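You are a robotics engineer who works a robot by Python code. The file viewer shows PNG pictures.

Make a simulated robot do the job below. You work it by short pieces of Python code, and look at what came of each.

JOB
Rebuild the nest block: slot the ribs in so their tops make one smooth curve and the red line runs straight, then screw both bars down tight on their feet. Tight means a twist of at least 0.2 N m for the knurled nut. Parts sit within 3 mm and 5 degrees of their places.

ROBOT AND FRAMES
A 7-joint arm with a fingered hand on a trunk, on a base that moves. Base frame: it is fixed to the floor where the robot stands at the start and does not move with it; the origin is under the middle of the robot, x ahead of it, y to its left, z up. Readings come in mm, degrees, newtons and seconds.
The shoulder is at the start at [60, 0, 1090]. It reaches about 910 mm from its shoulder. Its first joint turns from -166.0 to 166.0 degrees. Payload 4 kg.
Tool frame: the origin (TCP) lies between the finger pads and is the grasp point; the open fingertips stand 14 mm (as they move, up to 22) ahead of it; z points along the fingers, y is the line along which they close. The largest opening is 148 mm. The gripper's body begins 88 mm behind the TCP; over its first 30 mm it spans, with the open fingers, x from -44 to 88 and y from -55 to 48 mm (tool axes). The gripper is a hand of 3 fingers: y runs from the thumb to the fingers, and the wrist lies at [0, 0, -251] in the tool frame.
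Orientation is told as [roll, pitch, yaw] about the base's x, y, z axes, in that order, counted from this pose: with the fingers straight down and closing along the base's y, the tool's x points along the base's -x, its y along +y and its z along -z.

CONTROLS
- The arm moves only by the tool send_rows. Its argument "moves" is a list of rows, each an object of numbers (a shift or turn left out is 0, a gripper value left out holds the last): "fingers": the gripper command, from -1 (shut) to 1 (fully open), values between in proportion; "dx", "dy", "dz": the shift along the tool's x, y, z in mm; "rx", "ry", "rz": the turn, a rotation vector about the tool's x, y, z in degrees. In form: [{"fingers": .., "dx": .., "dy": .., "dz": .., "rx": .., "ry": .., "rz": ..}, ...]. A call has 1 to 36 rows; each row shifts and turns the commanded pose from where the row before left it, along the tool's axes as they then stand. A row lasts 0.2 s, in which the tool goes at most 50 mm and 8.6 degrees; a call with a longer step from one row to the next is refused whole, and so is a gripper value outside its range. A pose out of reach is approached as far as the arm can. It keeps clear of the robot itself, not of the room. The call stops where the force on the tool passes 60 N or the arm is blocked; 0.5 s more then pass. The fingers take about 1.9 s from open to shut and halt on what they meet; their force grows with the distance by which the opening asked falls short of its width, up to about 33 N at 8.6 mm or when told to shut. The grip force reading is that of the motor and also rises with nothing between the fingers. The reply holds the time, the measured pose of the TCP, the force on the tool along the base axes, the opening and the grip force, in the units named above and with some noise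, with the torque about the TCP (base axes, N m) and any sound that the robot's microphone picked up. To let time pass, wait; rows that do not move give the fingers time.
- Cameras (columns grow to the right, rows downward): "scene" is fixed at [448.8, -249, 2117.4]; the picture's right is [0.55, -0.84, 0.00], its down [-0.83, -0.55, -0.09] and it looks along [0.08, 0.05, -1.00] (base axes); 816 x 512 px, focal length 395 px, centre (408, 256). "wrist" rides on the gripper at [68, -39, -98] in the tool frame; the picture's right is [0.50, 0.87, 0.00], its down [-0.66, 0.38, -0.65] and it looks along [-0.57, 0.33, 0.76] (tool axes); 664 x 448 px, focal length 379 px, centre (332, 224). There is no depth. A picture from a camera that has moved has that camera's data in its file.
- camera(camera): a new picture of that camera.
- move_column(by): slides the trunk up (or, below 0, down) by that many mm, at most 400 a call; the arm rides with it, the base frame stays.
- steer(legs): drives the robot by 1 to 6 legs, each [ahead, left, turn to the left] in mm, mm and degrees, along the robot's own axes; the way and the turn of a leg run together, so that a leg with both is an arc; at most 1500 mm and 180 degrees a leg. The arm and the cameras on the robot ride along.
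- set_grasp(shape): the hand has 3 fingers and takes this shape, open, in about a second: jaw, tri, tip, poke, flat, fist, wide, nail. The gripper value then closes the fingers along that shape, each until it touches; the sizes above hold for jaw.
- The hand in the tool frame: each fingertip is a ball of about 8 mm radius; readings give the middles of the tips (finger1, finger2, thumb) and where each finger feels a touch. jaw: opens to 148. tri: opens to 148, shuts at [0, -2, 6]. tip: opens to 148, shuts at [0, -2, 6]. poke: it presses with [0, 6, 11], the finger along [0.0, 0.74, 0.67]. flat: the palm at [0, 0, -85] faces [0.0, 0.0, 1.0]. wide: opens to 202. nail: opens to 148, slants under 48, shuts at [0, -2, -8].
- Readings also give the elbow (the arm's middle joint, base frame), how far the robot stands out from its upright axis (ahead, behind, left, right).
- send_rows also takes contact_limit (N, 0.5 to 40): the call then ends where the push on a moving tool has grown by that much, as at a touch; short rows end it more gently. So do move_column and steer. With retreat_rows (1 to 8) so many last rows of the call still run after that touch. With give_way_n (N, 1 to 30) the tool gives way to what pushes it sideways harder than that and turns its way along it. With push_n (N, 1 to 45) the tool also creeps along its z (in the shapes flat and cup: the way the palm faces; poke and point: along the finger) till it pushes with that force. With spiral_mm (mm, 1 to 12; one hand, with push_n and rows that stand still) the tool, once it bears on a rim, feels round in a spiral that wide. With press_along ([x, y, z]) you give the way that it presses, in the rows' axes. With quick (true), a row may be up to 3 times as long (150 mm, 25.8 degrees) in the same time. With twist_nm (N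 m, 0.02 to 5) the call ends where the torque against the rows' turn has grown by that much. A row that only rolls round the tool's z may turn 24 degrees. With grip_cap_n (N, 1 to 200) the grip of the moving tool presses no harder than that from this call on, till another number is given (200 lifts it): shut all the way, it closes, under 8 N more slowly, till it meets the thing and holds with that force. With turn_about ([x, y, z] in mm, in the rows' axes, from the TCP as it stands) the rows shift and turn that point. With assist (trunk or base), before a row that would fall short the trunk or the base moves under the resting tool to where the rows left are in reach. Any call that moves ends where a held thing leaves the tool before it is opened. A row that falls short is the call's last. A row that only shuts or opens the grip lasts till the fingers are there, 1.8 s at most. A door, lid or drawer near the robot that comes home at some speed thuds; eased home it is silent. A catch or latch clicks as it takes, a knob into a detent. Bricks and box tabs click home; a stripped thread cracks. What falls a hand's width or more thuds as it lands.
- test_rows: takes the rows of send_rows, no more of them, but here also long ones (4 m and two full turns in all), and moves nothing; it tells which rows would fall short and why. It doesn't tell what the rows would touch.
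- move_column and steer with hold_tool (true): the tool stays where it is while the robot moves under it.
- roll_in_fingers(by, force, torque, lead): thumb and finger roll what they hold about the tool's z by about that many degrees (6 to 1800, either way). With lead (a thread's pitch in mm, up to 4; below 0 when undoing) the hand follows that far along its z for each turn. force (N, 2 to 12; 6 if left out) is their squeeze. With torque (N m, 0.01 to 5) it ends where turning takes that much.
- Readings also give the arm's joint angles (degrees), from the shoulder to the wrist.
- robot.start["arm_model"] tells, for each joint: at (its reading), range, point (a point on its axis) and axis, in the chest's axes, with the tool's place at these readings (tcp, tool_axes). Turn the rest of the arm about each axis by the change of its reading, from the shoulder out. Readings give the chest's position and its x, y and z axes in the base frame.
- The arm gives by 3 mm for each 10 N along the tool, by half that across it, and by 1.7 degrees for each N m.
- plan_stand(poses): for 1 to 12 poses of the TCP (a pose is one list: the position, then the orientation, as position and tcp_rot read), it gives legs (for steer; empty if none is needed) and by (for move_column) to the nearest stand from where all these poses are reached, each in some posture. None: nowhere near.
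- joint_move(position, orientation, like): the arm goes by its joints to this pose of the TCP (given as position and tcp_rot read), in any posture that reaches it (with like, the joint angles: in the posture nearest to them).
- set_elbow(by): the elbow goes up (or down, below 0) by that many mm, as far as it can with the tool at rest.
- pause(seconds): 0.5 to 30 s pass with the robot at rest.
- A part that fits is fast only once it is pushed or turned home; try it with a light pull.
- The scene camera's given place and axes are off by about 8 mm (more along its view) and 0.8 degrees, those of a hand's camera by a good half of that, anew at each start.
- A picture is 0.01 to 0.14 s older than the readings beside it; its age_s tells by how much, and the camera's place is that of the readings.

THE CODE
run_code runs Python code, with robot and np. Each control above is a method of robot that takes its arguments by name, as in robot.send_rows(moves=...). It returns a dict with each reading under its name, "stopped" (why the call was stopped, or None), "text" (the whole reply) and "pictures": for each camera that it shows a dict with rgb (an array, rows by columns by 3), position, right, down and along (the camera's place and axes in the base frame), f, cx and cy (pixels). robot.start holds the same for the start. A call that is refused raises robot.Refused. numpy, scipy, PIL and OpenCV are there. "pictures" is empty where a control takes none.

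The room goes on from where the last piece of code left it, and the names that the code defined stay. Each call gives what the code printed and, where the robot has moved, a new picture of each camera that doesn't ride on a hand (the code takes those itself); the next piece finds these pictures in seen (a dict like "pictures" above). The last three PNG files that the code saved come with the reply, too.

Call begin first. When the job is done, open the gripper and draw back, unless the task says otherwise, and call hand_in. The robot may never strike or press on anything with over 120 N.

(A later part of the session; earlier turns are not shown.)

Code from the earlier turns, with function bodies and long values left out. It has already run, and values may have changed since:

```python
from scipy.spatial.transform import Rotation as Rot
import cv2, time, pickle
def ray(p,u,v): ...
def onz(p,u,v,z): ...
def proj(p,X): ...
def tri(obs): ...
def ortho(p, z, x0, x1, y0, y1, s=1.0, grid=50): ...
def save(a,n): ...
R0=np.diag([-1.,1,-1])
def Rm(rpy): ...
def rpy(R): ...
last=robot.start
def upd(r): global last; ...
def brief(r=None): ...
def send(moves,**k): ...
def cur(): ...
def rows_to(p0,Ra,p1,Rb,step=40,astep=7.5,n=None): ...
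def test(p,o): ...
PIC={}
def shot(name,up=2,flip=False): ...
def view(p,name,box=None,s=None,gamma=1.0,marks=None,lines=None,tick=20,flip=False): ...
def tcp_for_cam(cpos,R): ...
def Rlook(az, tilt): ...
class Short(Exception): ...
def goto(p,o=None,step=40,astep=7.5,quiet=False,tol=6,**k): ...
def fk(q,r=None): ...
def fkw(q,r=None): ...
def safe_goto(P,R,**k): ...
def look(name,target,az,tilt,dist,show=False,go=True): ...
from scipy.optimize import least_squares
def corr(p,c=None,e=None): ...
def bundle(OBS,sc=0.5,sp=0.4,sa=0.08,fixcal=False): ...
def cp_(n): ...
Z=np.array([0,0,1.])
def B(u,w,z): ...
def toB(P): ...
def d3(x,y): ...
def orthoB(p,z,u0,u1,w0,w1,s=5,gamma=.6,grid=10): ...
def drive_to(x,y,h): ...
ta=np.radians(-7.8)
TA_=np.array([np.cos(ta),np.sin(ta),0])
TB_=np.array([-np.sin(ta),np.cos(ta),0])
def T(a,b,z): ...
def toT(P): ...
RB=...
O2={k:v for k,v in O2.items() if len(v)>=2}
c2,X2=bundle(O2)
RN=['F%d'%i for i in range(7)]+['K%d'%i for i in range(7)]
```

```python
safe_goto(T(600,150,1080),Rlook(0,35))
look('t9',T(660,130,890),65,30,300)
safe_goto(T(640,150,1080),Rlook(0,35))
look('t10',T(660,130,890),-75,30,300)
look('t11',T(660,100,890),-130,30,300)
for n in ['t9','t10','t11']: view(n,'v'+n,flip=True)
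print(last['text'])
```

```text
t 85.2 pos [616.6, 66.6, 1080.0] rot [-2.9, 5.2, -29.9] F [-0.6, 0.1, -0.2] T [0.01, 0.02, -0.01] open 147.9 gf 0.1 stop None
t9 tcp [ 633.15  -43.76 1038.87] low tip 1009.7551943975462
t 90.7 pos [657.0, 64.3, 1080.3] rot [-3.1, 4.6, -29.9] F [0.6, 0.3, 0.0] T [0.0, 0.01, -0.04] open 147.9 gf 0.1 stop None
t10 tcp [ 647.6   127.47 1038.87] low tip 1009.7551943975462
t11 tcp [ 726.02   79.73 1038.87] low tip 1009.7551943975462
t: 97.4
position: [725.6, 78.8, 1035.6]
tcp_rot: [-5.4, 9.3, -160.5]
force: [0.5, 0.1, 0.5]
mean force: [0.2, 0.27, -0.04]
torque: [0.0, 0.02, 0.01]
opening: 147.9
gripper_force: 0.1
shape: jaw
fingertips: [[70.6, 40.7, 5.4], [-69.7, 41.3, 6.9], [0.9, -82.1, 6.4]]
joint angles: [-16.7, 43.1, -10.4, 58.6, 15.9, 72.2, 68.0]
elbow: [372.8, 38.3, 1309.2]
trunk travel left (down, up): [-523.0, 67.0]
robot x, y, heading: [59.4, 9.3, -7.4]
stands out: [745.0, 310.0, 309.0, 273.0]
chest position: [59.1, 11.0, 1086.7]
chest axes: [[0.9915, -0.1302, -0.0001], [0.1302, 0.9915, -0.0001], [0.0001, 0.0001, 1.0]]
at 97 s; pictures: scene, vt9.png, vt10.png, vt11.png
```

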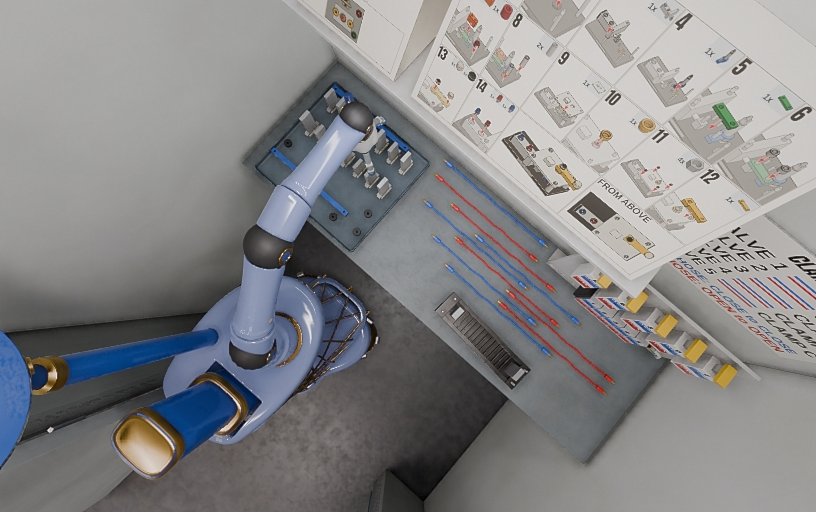

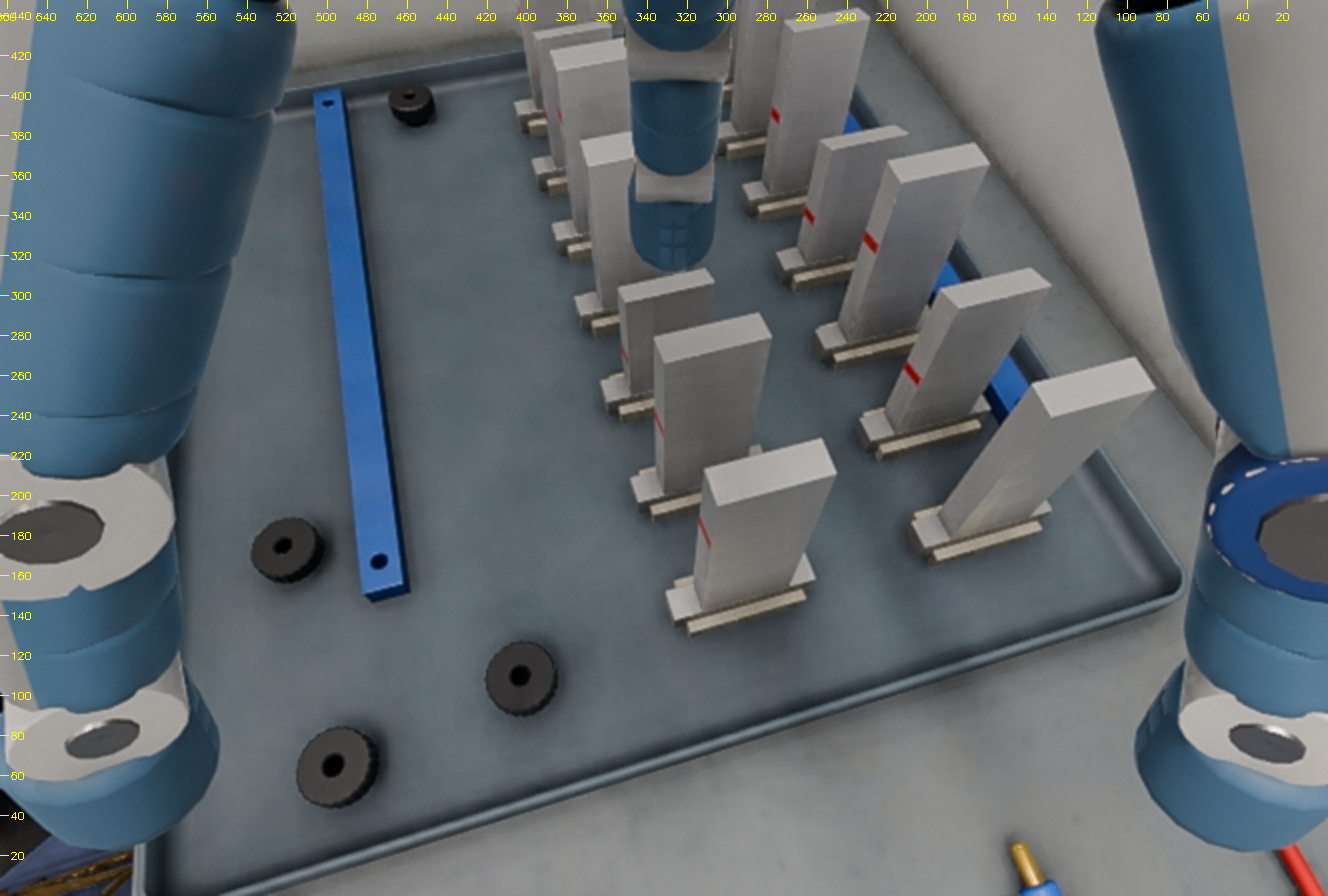

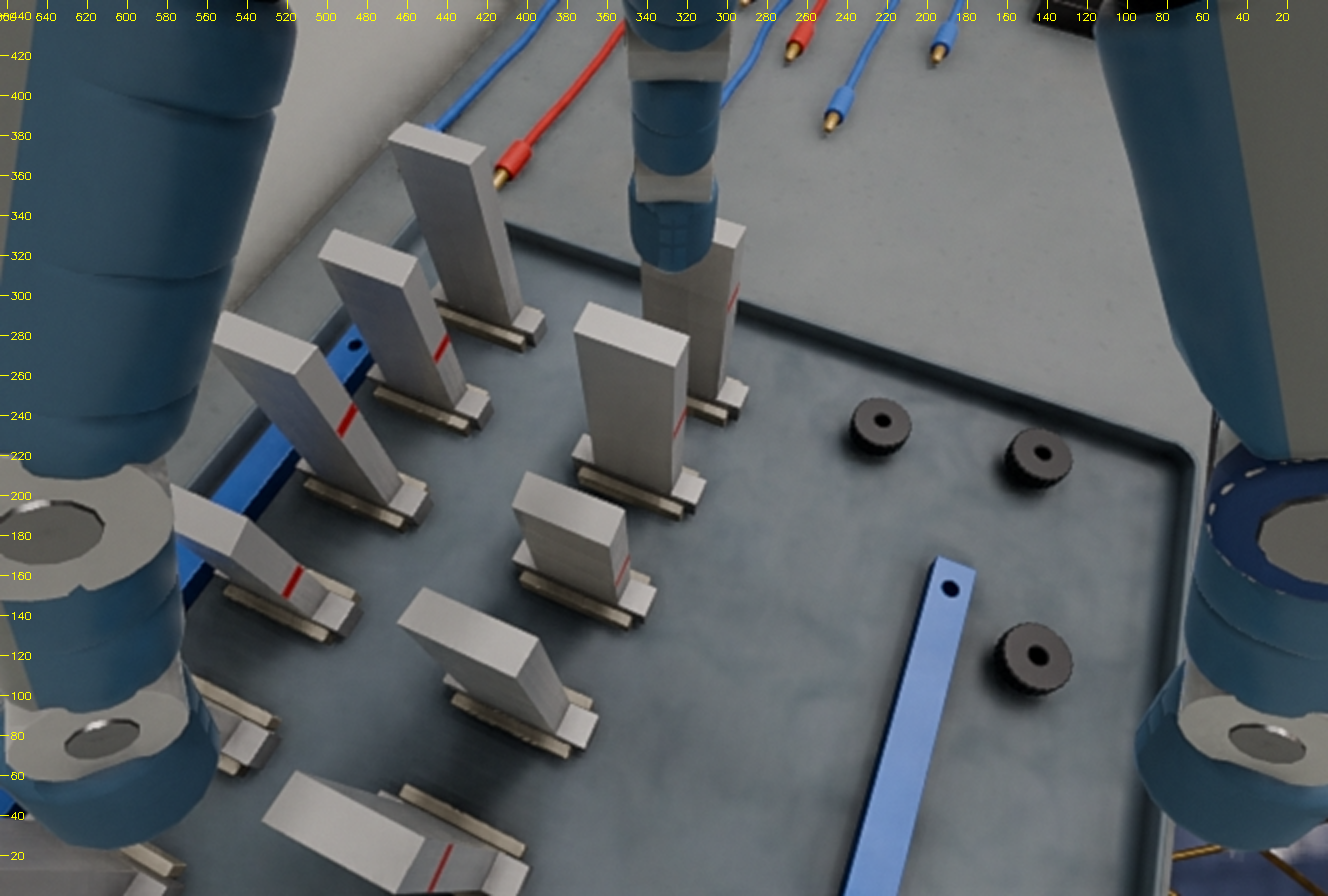

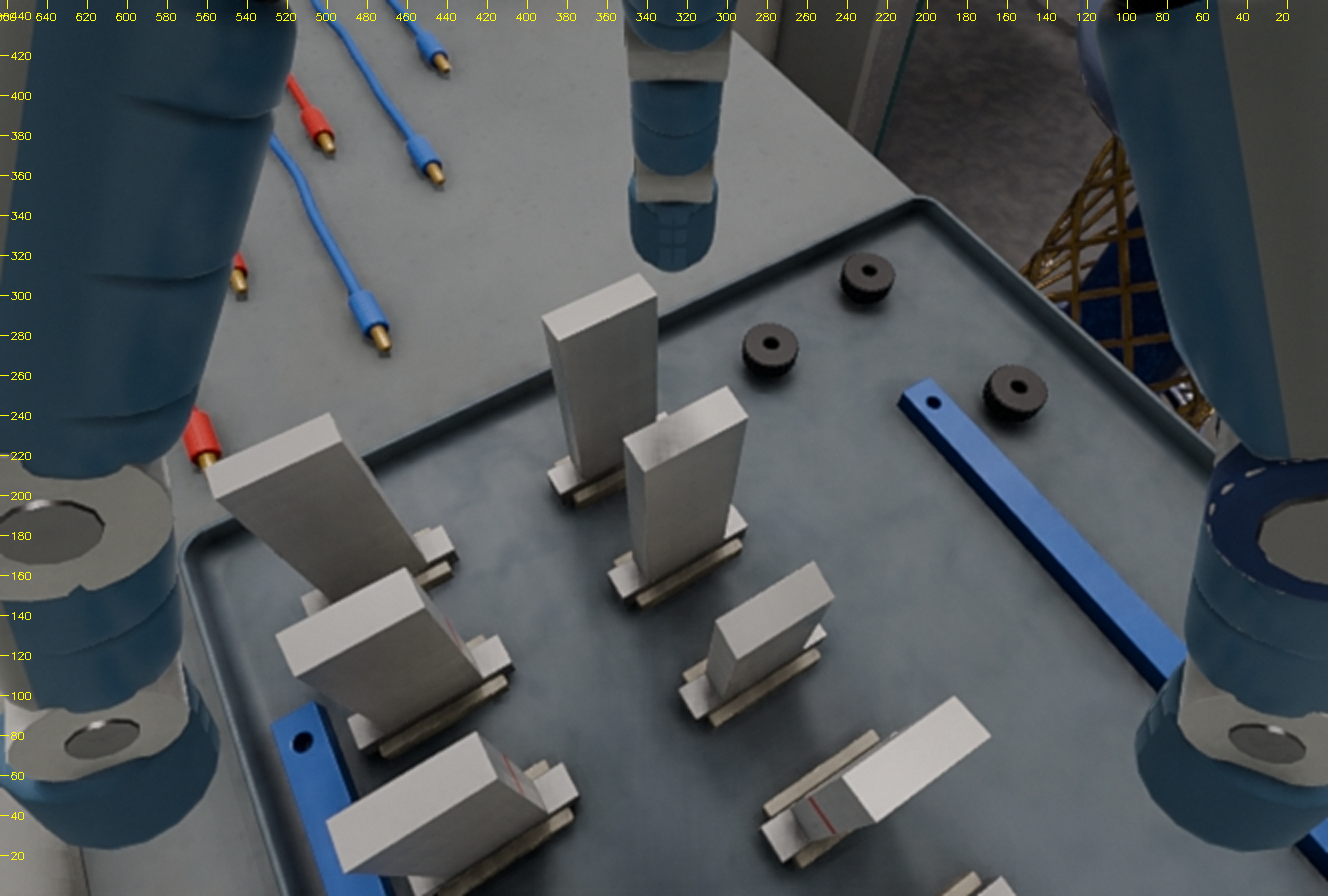

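```python
from scipy.ndimage import map_coordinates, gaussian_filter
# hexahedron: vertex index = ix*4+iy*2+iz
HF=[[0,1,3,2],[4,6,7,5],[0,4,5,1],[2,3,7,6],[0,2,6,4],[1,5,7,3]]
HE={}
for fi,f in enumerate(HF):
    for k in range(4): HE.setdefault(tuple(sorted((f[k],f[(k+1)%4]))),[]).append(fi)
def boxv(x0,x1,y0,y1,z0,z1):
    return np.array([[x,y,z] for x in (x0,x1) for y in (y0,y1) for z in (z0,z1)],float)
def planes(V):
    c=V.mean(0);N=[];D=[]
    for f in HF:
        n=np.cross(V[f[2]]-V[f[0]],V[f[3]]-V[f[1]]);n/=np.linalg.norm(n)
        m=V[f].mean(0)
        if n@(m-c)<0:n=-n
        N.append(n);D.append(n@m)
    return np.array(N),np.array(D)
def occluded(o,P,solids,shrink=0.15):
    occ=np.zeros(len(P),bool); d=P-o
    for V in solids:
        N,D=planes(V); D=D-shrink
        den=d@N.T; num=(D-N@o)[None]
        with np.errstate(divide='ignore',invalid='ignore'): t=num/den
        t0=np.max(np.where(den<0,t,-np.inf),1); t1=np.min(np.where(den>0,t,np.inf),1)
        occ|=(t0<t1)&(t0<1)&(t1>0)
    return occ
def fingermask(p):
    if 'mask' in p: return p['mask']
    a=p['rgb'].astype(np.float32); a=cv2.GaussianBlur(a,(0,0),1.0)
    m=np.zeros(a.shape[:2],np.uint8)
    if p['tips'][2][1]<-70:
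        for poly in [[(0,18),(60,18),(100,60),(100,90),(78,130),(70,230),(90,290),(122,448),(0,448)],[(664,18),(590,18),(550,60),(552,100),(570,150),(572,215),(555,260),(510,400),(512,448),(664,448)],[(302,325),(315,306),(342,306),(354,325),(358,448),(290,448)]]:
            cv2.fillPoly(m,[np.array(poly)],1)
    p['mask']=m>0; return p['mask']
def prep(p):
    if 'g' not in p:
        a=p['rgb'].astype(np.float32); p['g']=[gaussian_filter(np.sqrt(a[...,k]+4)*16,0.6) for k in range(3)]
    return p['g']
def edge_samples(p,solids,edges,occl=None,gap=2.5,trim=0.12):
    # edges: list of (solid, a, b); returns solid idx,a,b,t
    o=np.array(p['position']);out=[]
    PL={}
    for (s,a,b) in edges:
        V=solids[s]
        if s not in PL:
            N,D=planes(V); PL[s]=(N@o-D)/np.linalg.norm(V.mean(0)-o)
        fs=PL[s][HE[tuple(sorted((a,b)))]]
        if fs.max()<0.0: continue
        if (V[[a,b]]-o).dot(p['along']).min()<20: continue
        q=proj(p,V[[a,b]]);L=np.linalg.norm(q[1]-q[0]); n=int(min(L*(1-2*trim)/gap,14))
        if n<1: continue
        # skip edges of a face seen nearly edge-on
        thin=False
        for fi in HE[tuple(sorted((a,b)))]:
            if PL[s][fi]>-0.0:
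                ov=[v for v in HF[fi] if v not in (a,b)]; qq=proj(p,V[ov]).mean(0); e=(q[1]-q[0])/L
                if abs((qq-q[0])@[-e[1],e[0]])<3.0: thin=True
        if thin: continue
        for t in trim+(1-2*trim)*(np.arange(n)+.5)/n: out.append((s,a,b,t))
    if not out: return np.zeros((0,4))
    out=np.array(out); S=np.array(solids); i=out[:,:3].astype(int); t=out[:,3:]
    P=S[i[:,0],i[:,1]]*(1-t)+S[i[:,0],i[:,2]]*t
    q=proj(p,P); H,W=p['rgb'].shape[:2]
    ok=(q[:,0]>5)&(q[:,0]<W-5)&(q[:,1]>5)&(q[:,1]<H-5)
    m=fingermask(p); ok[ok]&=~m[q[ok,1].astype(int),q[ok,0].astype(int)]
    ok&=~occluded(o,P,solids if occl is None else list(solids)+list(occl))
    return out[ok]
def spts(solids,sm):
    S=np.array(solids); i=sm[:,:3].astype(int); t=sm[:,3:]
    A=S[i[:,0],i[:,1]];Bq=S[i[:,0],i[:,2]]
    return A*(1-t)+Bq*t,A,Bq
def match(p,solids,sm,rng=3.0,thr=2.0):
    if len(sm)==0: return sm,np.zeros((0,2)),np.zeros((0,2)),np.zeros(0)
    P,A,Bq=spts(solids,sm); q=proj(p,P); e=proj(p,Bq)-proj(p,A); e/=np.linalg.norm(e,axis=1)[:,None]
    n=np.stack([-e[:,1],e[:,0]],1); ss=np.arange(-rng-.5,rng+.51,.25); G=prep(p)
    prof=0
    for g in G:
        v=0
        for tt in (-1.2,0,1.2):
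            xy=q[:,None]+n[:,None]*ss[None,:,None]+e[:,None]*tt
            v=v+map_coordinates(g,[xy[...,1]-.5,xy[...,0]-.5],order=3,prefilter=False,mode='nearest')/3
        prof=prof+(np.gradient(v,.25,axis=1))**2
    prof=np.sqrt(prof/3)
    pk=(prof[:,1:-1]>=prof[:,:-2])&(prof[:,1:-1]>prof[:,2:])
    sc=np.where(pk,prof[:,1:-1]*np.exp(-0.5*(ss[1:-1]/rng)**2),0); k=sc.argmax(1)+1; ii=np.arange(len(q))
    y0,y1,y2=prof[ii,k-1],prof[ii,k],prof[ii,k+1]
    off=ss[k]+.25*0.5*(y0-y2)/np.minimum(y0-2*y1+y2,-1e-6)
    ok=(sc.max(1)>0)&(y1>thr)
    w=np.clip(y1/8,0.25,1)
    return sm[ok],(q+n*off[:,None])[ok],n[ok],w[ok]
def eres(p,solids,m):
    sm,q,n,w=m
    if len(sm)==0: return np.zeros(0)
    return ((proj(p,spts(solids,sm)[0])-q)*n).sum(1)*w
def ribsolids(hl,hr,th=12,wd=36,fl=58,ft=12,fh=11):
    b=boxv(-wd/2,wd/2,-th/2,th/2,fh,0)
    for i in range(8):
        if i&1: b[i,2]=hl if i&2 else hr
    return [b,boxv(-fl/2,fl/2,-ft/2,ft/2,0,fh)]
BODY_E=[(0,1),(2,3),(4,5),(6,7),(1,3),(5,7),(1,5),(3,7)]
FOOT_TOP=[(1,3),(5,7)]
def Rz(a): return Rot.from_euler('z',a,degrees=True).as_matrix()
RIB={}
for n in RN:
    cs=np.array([X2[n+k] for k in ['fl','fr','bl','br']])
    RIB[n]=np.array([*cs.mean(0)[:2],-8.3,cs[[0,2],2].mean(),cs[[1,3],2].mean()])
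Z0=857.
def tray_solids(RIBv,g,names):
    S=[]
    for n in names:
        x,y,yaw,zl,zr=RIBv[n]
        for V in ribsolids(zl-Z0,zr-Z0,g[0],g[1],g[2],g[3],g[4]-Z0): S.append(V@Rz(yaw).T+[x,y,Z0])
    return S
def fit_tray(ims,names,cal,g,rngs=(3,2,1.5),E=None,sp=0.3,sa=0.06):
    x=np.concatenate([cal,g,np.ravel([RIB[n] for n in names]),np.zeros(6*len(ims)) if E is None else np.ravel(E)])
    nr=len(names)
    def un(x): return x[:6],x[6:11],dict(zip(names,x[11:11+5*nr].reshape(-1,5))),x[11+5*nr:].reshape(-1,6)
    edges=[(2*k,a,b) for k in range(nr) for a,b in BODY_E]+[(2*k+1,a,b) for k in range(nr) for a,b in FOOT_TOP]
    for i in ims: prep(PIC[i]); fingermask(PIC[i])
    for rng in rngs:
        c,g,Rv,E=un(x); S=tray_solids(Rv,g,names)
        M=[]
        for k,i in enumerate(ims):
            p=corr(PIC[i],c,E[k]); M.append(match(p,S,edge_samples(p,S,edges),rng))
        def res(x):
            c,g,Rv,E=un(x); S=np.array(tray_solids(Rv,g,names))
            r=[eres(corr(PIC[i],c,E[k]),S,M[k])/0.6 for k,i in enumerate(ims)]
            return np.concatenate(r+[c/np.array([5,5,5,.5,.5,.5]),(E/np.array([sp]*3+[sa]*3)).ravel(),[(g[3]-g[0])/.1]])
        s=least_squares(res,x,loss='cauchy',f_scale=1.0,max_nfev=8); x=s.x
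        n=sum(len(m[0]) for m in M); print(rng,n,'med',np.median(abs(s.fun[:n]))*.6,x[:11])
    print('sd',np.sqrt(np.diag(np.linalg.inv(s.jac.T@s.jac)))[:11])
    return un(x)
t0=time.time()
ims=['t3','t4','t5','t6','t7','t8','t9','t10','t11']
cal,g,Rv,E=fit_tray(ims,RN,c2,np.array([12,36,58,12,868.]))
print(time.time()-t0); print(E)
for n in RN: print(n,toT([*Rv[n][:2],0])[:2],Rv[n][2:])
```

```text
3 6019 med 0.24861936085420971 [  2.25   3.21  -0.14  -0.02  -0.07  -0.27  12.06  36.09  57.98  12.   868.13]
2 5997 med 0.1372991023647144 [  2.39   3.37  -0.14  -0.01  -0.1   -0.31  12.09  36.07  58.59  12.09 869.07]
1.5 5979 med 0.11955208854022795 [  2.72   3.34  -0.43   0.07  -0.13  -0.24  12.05  35.97  58.33  12.05 869.35]
sd [0.36 0.65 1.1  0.04 0.07 0.1  0.03 0.09 0.15 0.11 1.18]
11.039166688919067
[[ 0.28 -0.05 -0.12  0.01 -0.01 -0.03]
 [-0.39 -0.53  0.7  -0.08 -0.02 -0.08]
 [-0.06  0.13 -0.13 -0.04 -0.03  0.  ]
 [ 0.07 -0.26 -0.03  0.02  0.04  0.  ]
 [-0.39  0.41  0.09 -0.01  0.01 -0.  ]
 [ 0.04  0.13  0.24  0.07  0.03  0.1 ]
 [ 0.57 -0.03 -1.01  0.01  0.06  0.01]
 [ 0.05  0.16  0.75  0.04  0.04 -0.  ]
 [-1.27 -0.19 -0.68 -0.01  0.13  0.01]]
F0 [671.21  78.3 ] [ -8.6  962.91 962.26]
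F1 [671.84 130.2 ] [ -8.56 959.79 961.36]
F2 [672.45 182.12] [ -8.45 927.84 932.33]
F3 [673.04 234.08] [ -8.54 956.29 953.63]
F4 [673.68 286.03] [ -8.29 961.92 960.33]
F5 [674.33 338.06] [ -8.59 939.72 943.2 ]
F6 [674.9  389.97] [ -8.55 963.19 963.33]
K0 [776.01  77.07] [ -8.72 962.5  961.7 ]
K1 [776.69 128.99] [ -8.66 949.32 952.47]
K2 [777.29 180.92] [ -8.65 963.23 963.05]
K3 [777.79 232.84] [ -8.59 933.89 937.93]
K4 [778.47 284.86] [ -8.83 957.02 958.78]
K5 [779.16 336.8 ] [ -8.8  957.9  959.56]
K6 [779.93 388.83] [ -8.85 944.62 947.91]
at 97 s; pictures: none, as the robot has not moved
```

```python
CAL=cal.copy(); RIB={n:Rv[n].copy() for n in RN}; GEO=g.copy()
def settle(s=0.5): return upd(robot.pause(seconds=s))
def fine(P,R,tol=0.4,atol=0.25,n=4,**k):
    for i in range(n):
        p,Ra=cur(); e=np.linalg.norm(p-P); a=np.degrees(Rot.from_matrix(Ra.T@R).magnitude())
        if e<tol and a<atol: break
        goto(P,R,quiet=True,**k)
    return last
def Rg(yaw,th): return Rz(yaw)@Rot.from_euler('x',-th,degrees=True).as_matrix()@R0
PIN=np.array([0,15.,6])
def gfor(op): return float(op/74-1)
safe_goto(T(660,90,1060),Rm([0,0,-80]))
n='F0'; x,y,yaw,zl,zr=RIB[n]; top=(zl+zr)/2
R=Rg(yaw,25); Pp=np.array([x,y,top-11]); P=Pp-R@PIN
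safe_goto(P+[0,0,60],R); send([{'fingers':gfor(62)}]); fine(P+[0,0,35],R); settle(); print(last['text'])
shot('g0')
def wire(S): 
    return [(V[a],V[b]) for V in S for a,b in HE]
view(cp_('g0'),'a',flip=True,lines=wire(tray_solids(RIB,GEO,['F0','F1'])),marks=[cur()[0]+cur()[1]@np.array(t) for t in last['fingertips']])
```

```text
t 100.0 pos [667.2, 0.5, 1060.1] rot [-0.3, 0.0, -79.9] F [0.2, 0.3, 0.1] T [0.04, 0.0, 0.01] open 147.9 gf 0.1 stop None
t 102.5 pos [673.8, -25.3, 1023.1] rot [-24.8, 0.0, -8.5] F [-0.2, 0.3, 0.4] T [-0.02, 0.01, 0.02] open 147.9 gf 0.0 stop None
t: 107.5
position: [675.1, -24.4, 998.2]
tcp_rot: [-25.1, -0.2, -8.8]
force: [-0.3, -0.4, -0.2]
mean force: [0.41, -0.25, 0.0]
torque: [0.0, -0.02, -0.02]
opening: 62.4
gripper_force: 0.0
shape: jaw
fingertips: [[34.0, 18.4, 5.8], [-33.6, 18.8, 5.8], [1.0, -39.2, 6.0]]
joint angles: [-11.8, 44.5, 6.3, 65.8, -28.8, 79.6, -64.4]
elbow: [377.6, 27.0, 1301.2]
trunk travel left (down, up): [-523.0, 67.0]
robot x, y, heading: [59.4, 9.3, -7.4]
stands out: [685.0, 310.0, 309.0, 273.0]
chest position: [59.1, 11.0, 1086.7]
chest axes: [[0.9915, -0.1302, -0.0001], [0.1302, 0.9915, -0.0001], [0.0001, 0.0001, 1.0]]
at 108 s; pictures: scene, g0.png, a.png
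```

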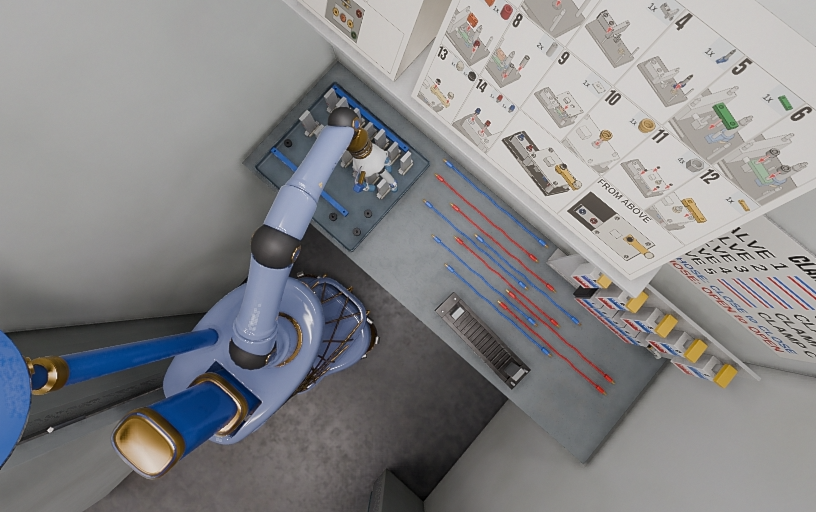

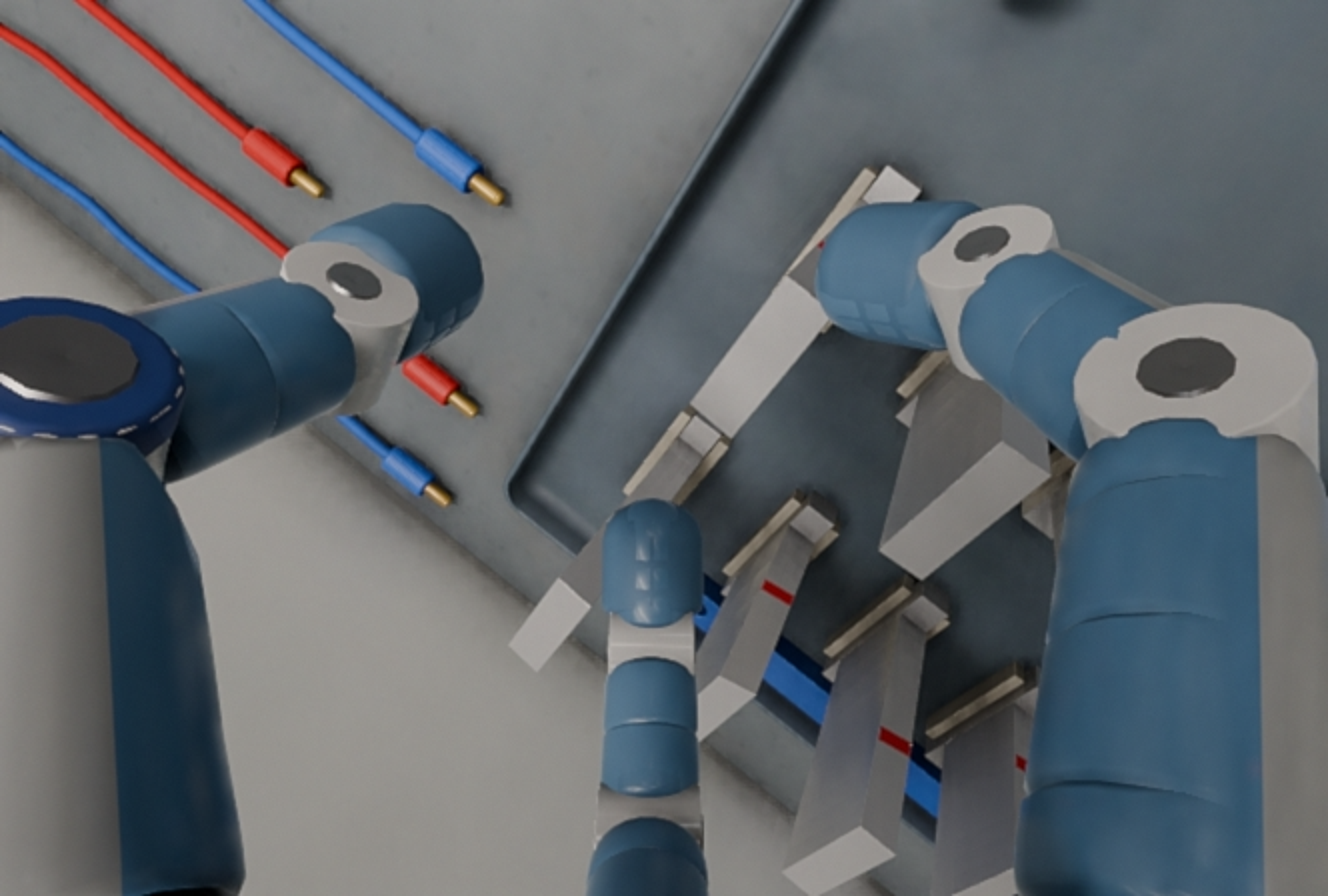

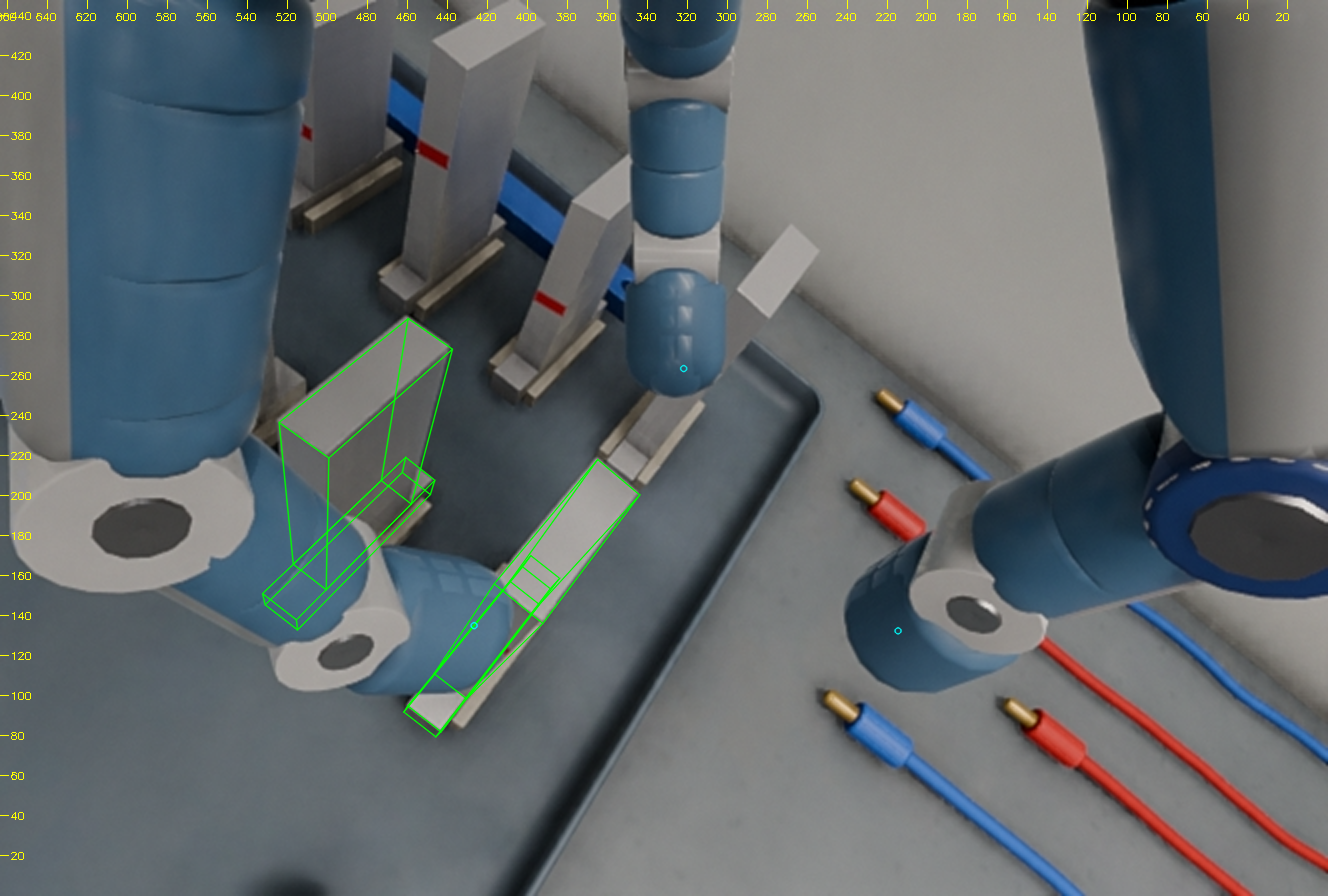

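```python
goto(P,R,contact_limit=4); fine(P,R)
def tch(r=None):
    r=r or last
    return [l for l in r['text'].split('\n') if 'touch' in l or 'sound' in l or 'heard' in l]
for op in [54,50,47,44]:
    send([{'fingers':gfor(op)}]); settle(); print(op,last['opening'],last['gripper_force'],last['fingertips'],last.get('mean force'),tch())
    if tch(): break
shot('g1')
view(cp_('g1'),'a',flip=True,lines=wire(tray_solids(RIB,GEO,['F0'])),marks=[cur()[0]+cur()[1]@np.array(t) for t in last['fingertips']])
print(last['text'])
```

```text
t 109.4 pos [674.9, -23.4, 965.1] rot [-24.8, 0.3, -8.2] F [-0.4, 0.4, -0.7] T [0.04, -0.01, 0.01] open 62.4 gf 0.0 stop None
54 53.6 0.1 [[31.7, 17.6, 5.3], [-31.0, 18.4, 6.3], [0.3, -34.2, 5.1]] [-0.05, 0.05, 0.37] []
50 50.6 0.0 [[29.1, 17.4, 6.3], [-28.3, 16.3, 6.0], [-0.3, -33.4, 5.3]] [-0.04, 0.23, -0.13] []
47 45.6 0.0 [[27.2, 14.7, 5.6], [-26.9, 14.7, 5.5], [-0.1, -31.3, 5.6]] [-0.01, 0.07, 0.26] []
44 44.1 0.1 [[25.9, 14.5, 6.2], [-26.1, 15.1, 6.2], [0.3, -29.7, 5.6]] [-0.26, 0.03, 0.02] []
t: 116.5
position: [673.9, -24.2, 964.1]
tcp_rot: [-25.3, -0.1, -8.2]
force: [0.3, 0.4, -0.2]
mean force: [-0.26, 0.03, 0.02]
torque: [-0.02, 0.01, 0.04]
opening: 44.1
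gripper_force: 0.1
shape: jaw
fingertips: [[25.9, 14.5, 6.2], [-26.1, 15.1, 6.2], [0.3, -29.7, 5.6]]
joint angles: [-11.9, 46.2, 6.0, 69.1, -29.5, 75.1, -62.6]
elbow: [384.5, 23.6, 1296.1]
trunk travel left (down, up): [-523.0, 67.0]
robot x, y, heading: [59.4, 9.3, -7.4]
stands out: [679.0, 310.0, 309.0, 273.0]
chest position: [59.1, 11.0, 1086.7]
chest axes: [[0.9915, -0.1302, -0.0001], [0.1302, 0.9915, -0.0001], [0.0001, 0.0001, 1.0]]
at 116 s; pictures: scene, g1.png, a.png
```

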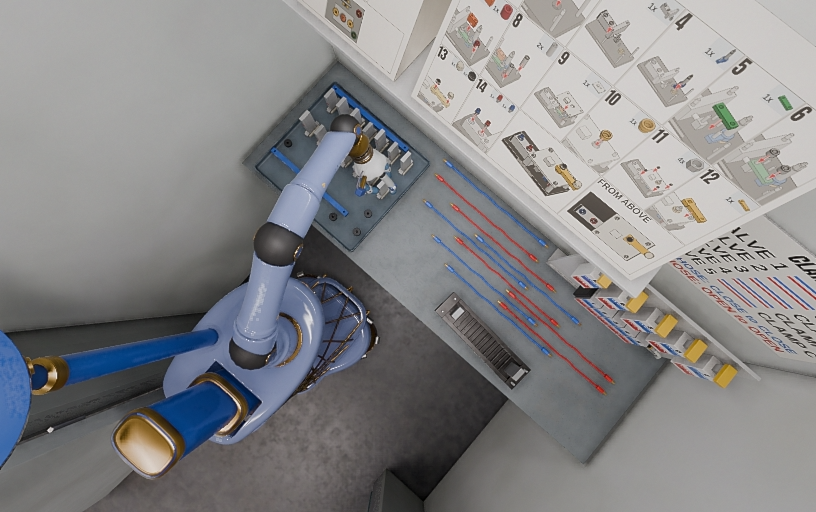

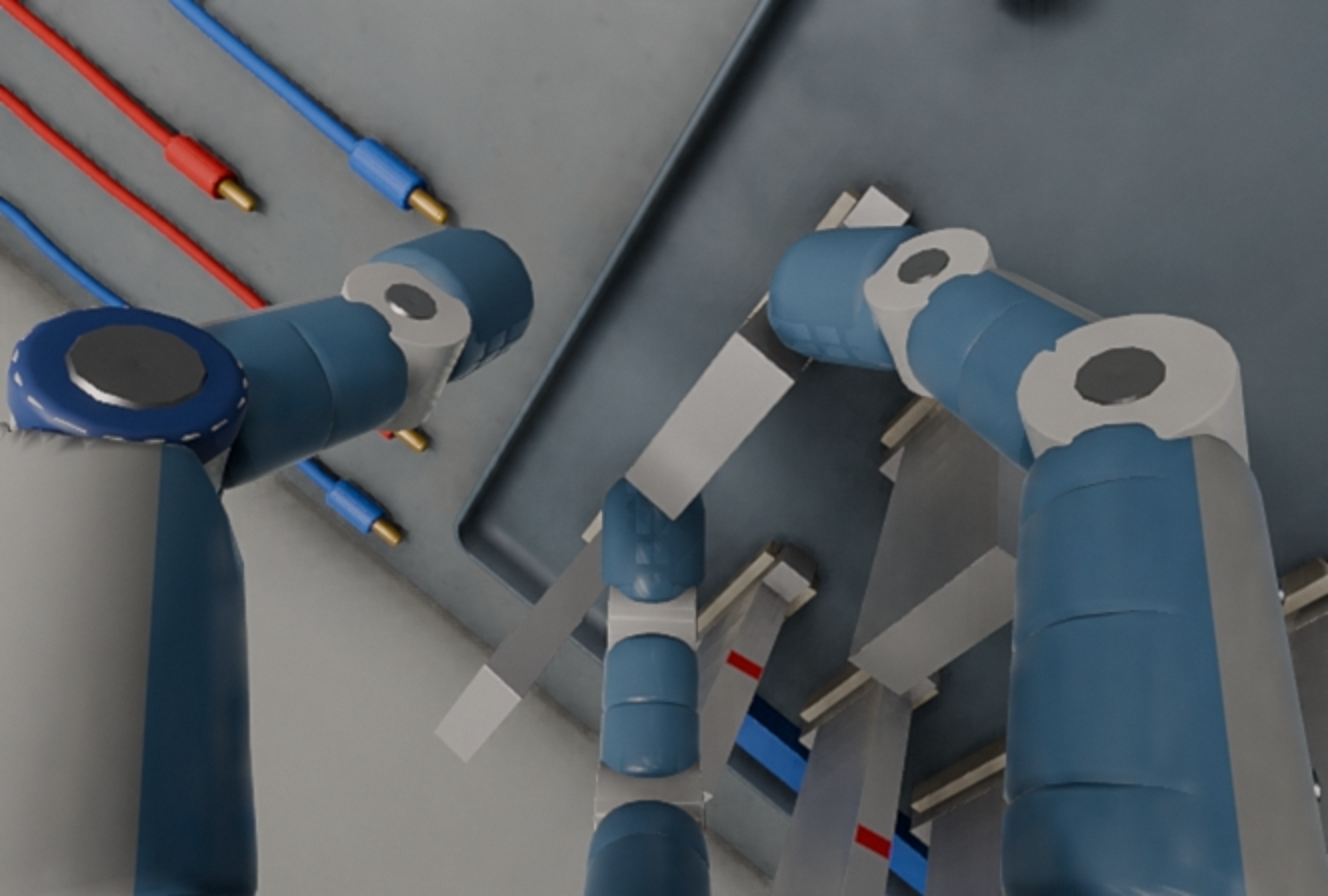

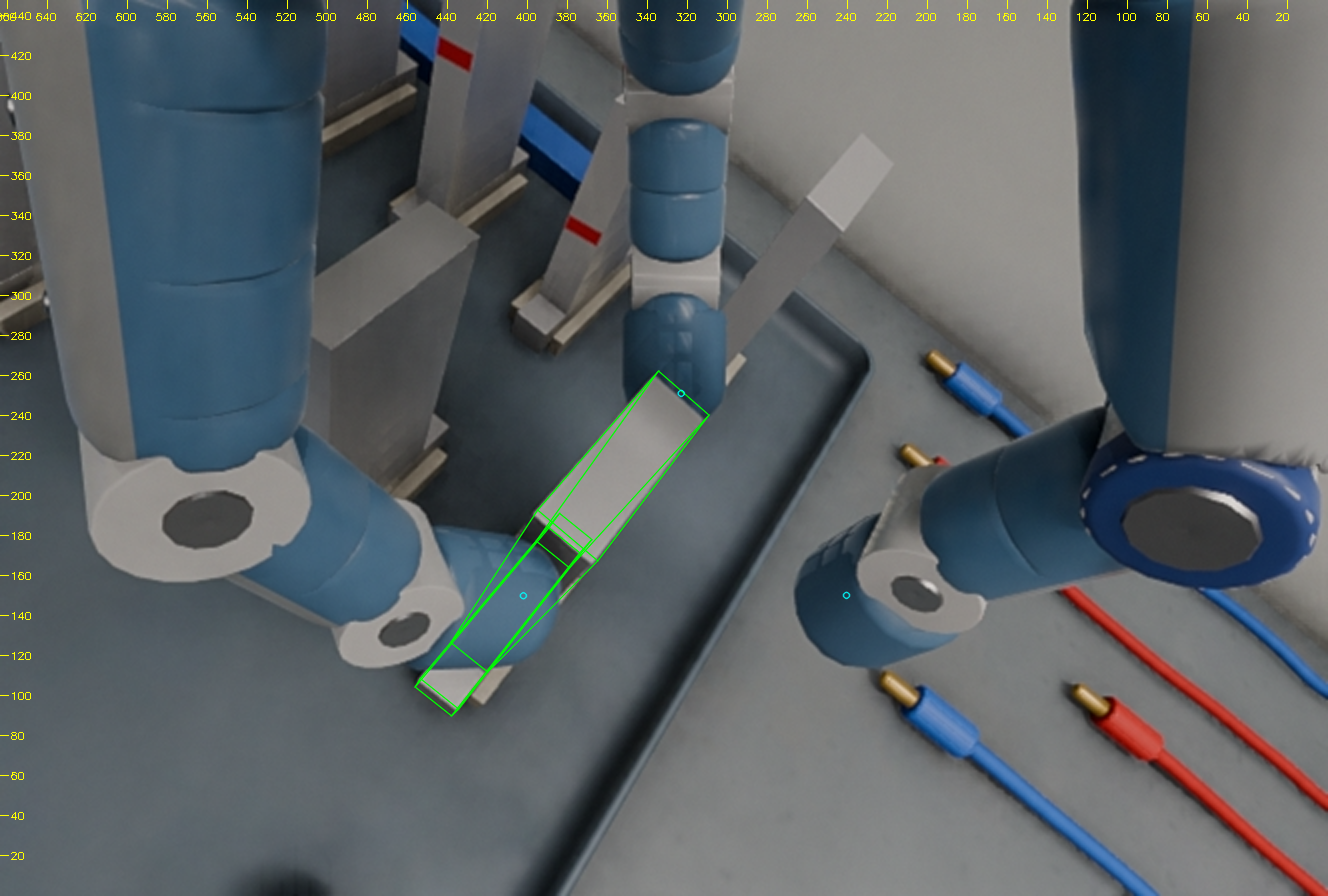

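```python
print(P)
for op in [40.5,37,33.5]:
    send([{'fingers':gfor(op)}]); settle(); print(op,last['opening'],last['gripper_force'],last['fingertips'],last.get('mean force'),last['torque'],tch())
shot('g2')
view(cp_('g2'),'a',flip=True,lines=wire(tray_solids(RIB,GEO,['F0'])),marks=[cur()[0]+cur()[1]@np.array(t) for t in last['fingertips']])
print(last['text'])
import os; os.remove('g2.png')
```

```text
[673.98 -24.45 963.36]
40.5 40.3 0.1 [[25.9, 15.0, 6.1], [-25.0, 14.3, 6.3], [-0.1, -28.6, 6.3]] [-0.51, 0.05, 0.49] [0.01, 0.03, 0.03] ['touch: [[18.3, 15.2, 5.9], [-18.5, 14.8, 6.4], -]']
37 35.8 0.0 [[25.5, 13.7, 7.3], [-25.1, 14.3, 6.6], [-0.1, -26.4, 5.8]] [0.02, 0.18, 0.75] [-0.03, 0.01, 0.02] ['touch: [[17.9, 13.6, 6.8], [-18.0, 14.3, 7.1], -]']
33.5 33.4 0.1 [[23.7, 13.3, 6.5], [-23.8, 14.2, 6.7], [0.3, -23.7, 5.8]] [-0.26, 0.04, 0.65] [-0.03, -0.02, -0.03] ['touch: [[18.4, 13.9, 6.7], [-17.7, 14.4, 7.3], -]']
t: 120.3
position: [673.8, -24.1, 964.6]
tcp_rot: [-25.2, 0.0, -8.2]
force: [-0.2, 0.3, 1.3]
mean force: [-0.26, 0.04, 0.65]
torque: [-0.03, -0.02, -0.03]
opening: 33.4
gripper_force: 0.1
shape: jaw
fingertips: [[23.7, 13.3, 6.5], [-23.8, 14.2, 6.7], [0.3, -23.7, 5.8]]
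touch: [[18.4, 13.9, 6.7], [-17.7, 14.4, 7.3], -]
joint angles: [-11.9, 46.1, 6.0, 69.1, -29.5, 75.1, -62.6]
elbow: [384.5, 23.6, 1296.1]
trunk travel left (down, up): [-523.0, 67.0]
robot x, y, heading: [59.4, 9.3, -7.4]
stands out: [677.0, 310.0, 309.0, 273.0]
chest position: [59.0, 11.0, 1086.7]
chest axes: [[0.9915, -0.1302, 0.0], [0.1302, 0.9915, -0.0001], [0.0, 0.0001, 1.0]]
at 120 s; pictures: scene, a.png
```

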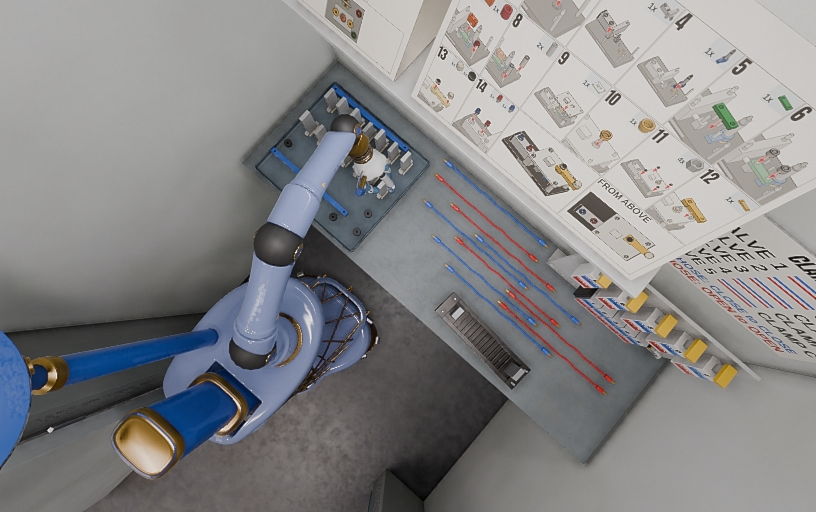

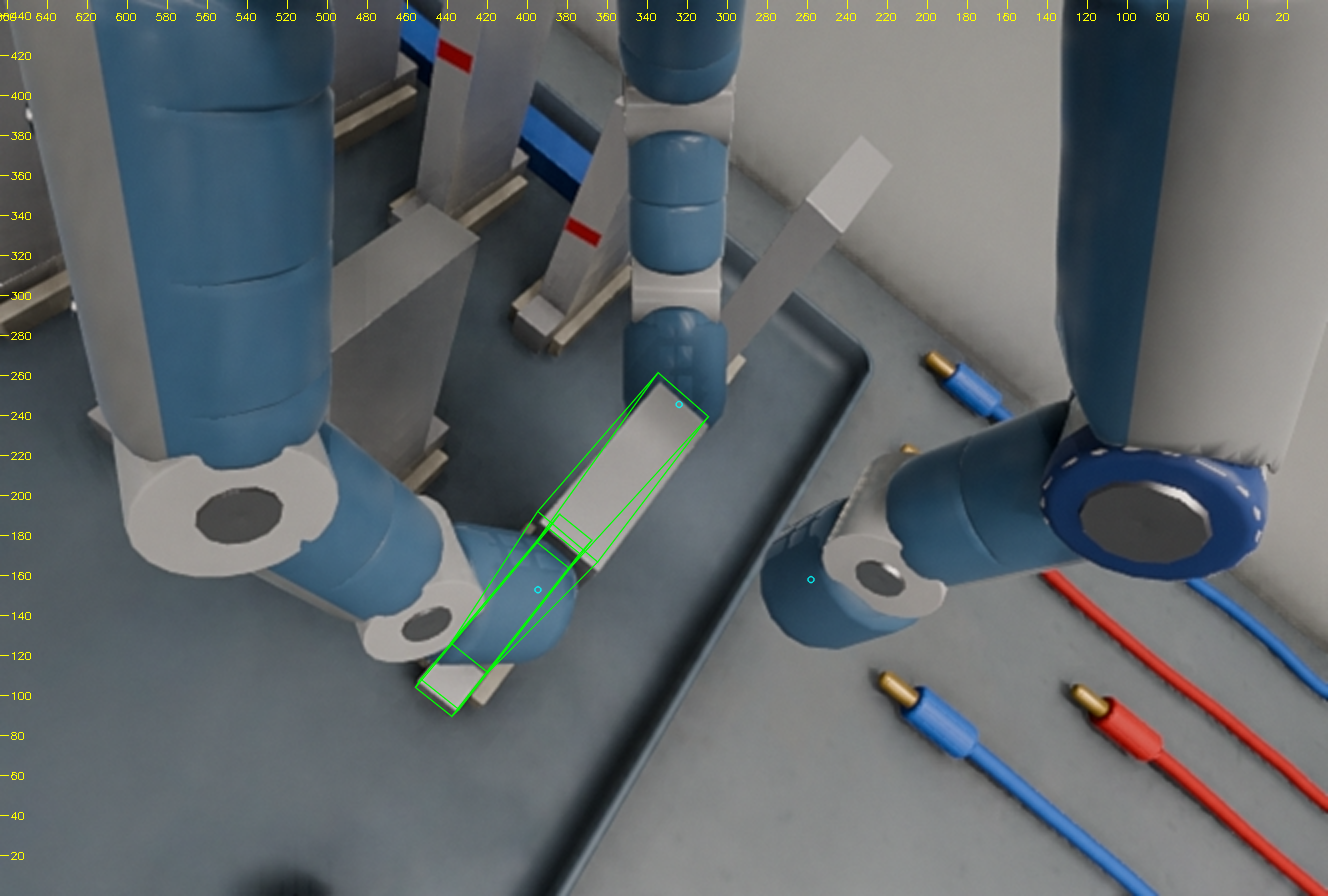

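```python
def lift(dz,step=5,**k):
    p,Ra=cur(); return goto(p+[0,0,dz],Ra,step=step,quiet=True,**k)
lift(6,2); settle(1.5); print(last['position'],last['fingertips'],last.get('mean force'),tch())
lift(14,4); settle(1.5); print(last['position'],last['fingertips'],last.get('mean force'),tch())
def shot(name):
    r=robot.camera(camera='wrist'); p=dict(r['pictures']['wrist'])
    p['tcp']=list(last['position']); p['rot']=list(last['tcp_rot']); p['tips']=last['fingertips']
    PIC[name]=p; return p
shot('g3')
view(cp_('g3'),'a',flip=True,lines=wire([V+[0,0,20] for V in tray_solids(RIB,GEO,['F0'])]))
```

```text
[673.5, -26.1, 969.4] [[23.1, 12.4, 6.3], [-23.3, 12.4, 5.8], [0.3, -23.7, 5.8]] [0.05, 0.01, -1.61] ['touch: [[17.7, 13.3, 6.8], [-17.8, 12.8, 5.6], -]']
[673.1, -24.0, 982.6] [[23.0, 12.8, 6.1], [-22.6, 11.7, 5.6], [0.3, -23.7, 5.8]] [-0.07, 0.07, -1.43] ['touch: [[18.3, 13.3, 6.2], [-17.9, 13.1, 6.6], -]']
at 126 s; pictures: scene, a.png
```

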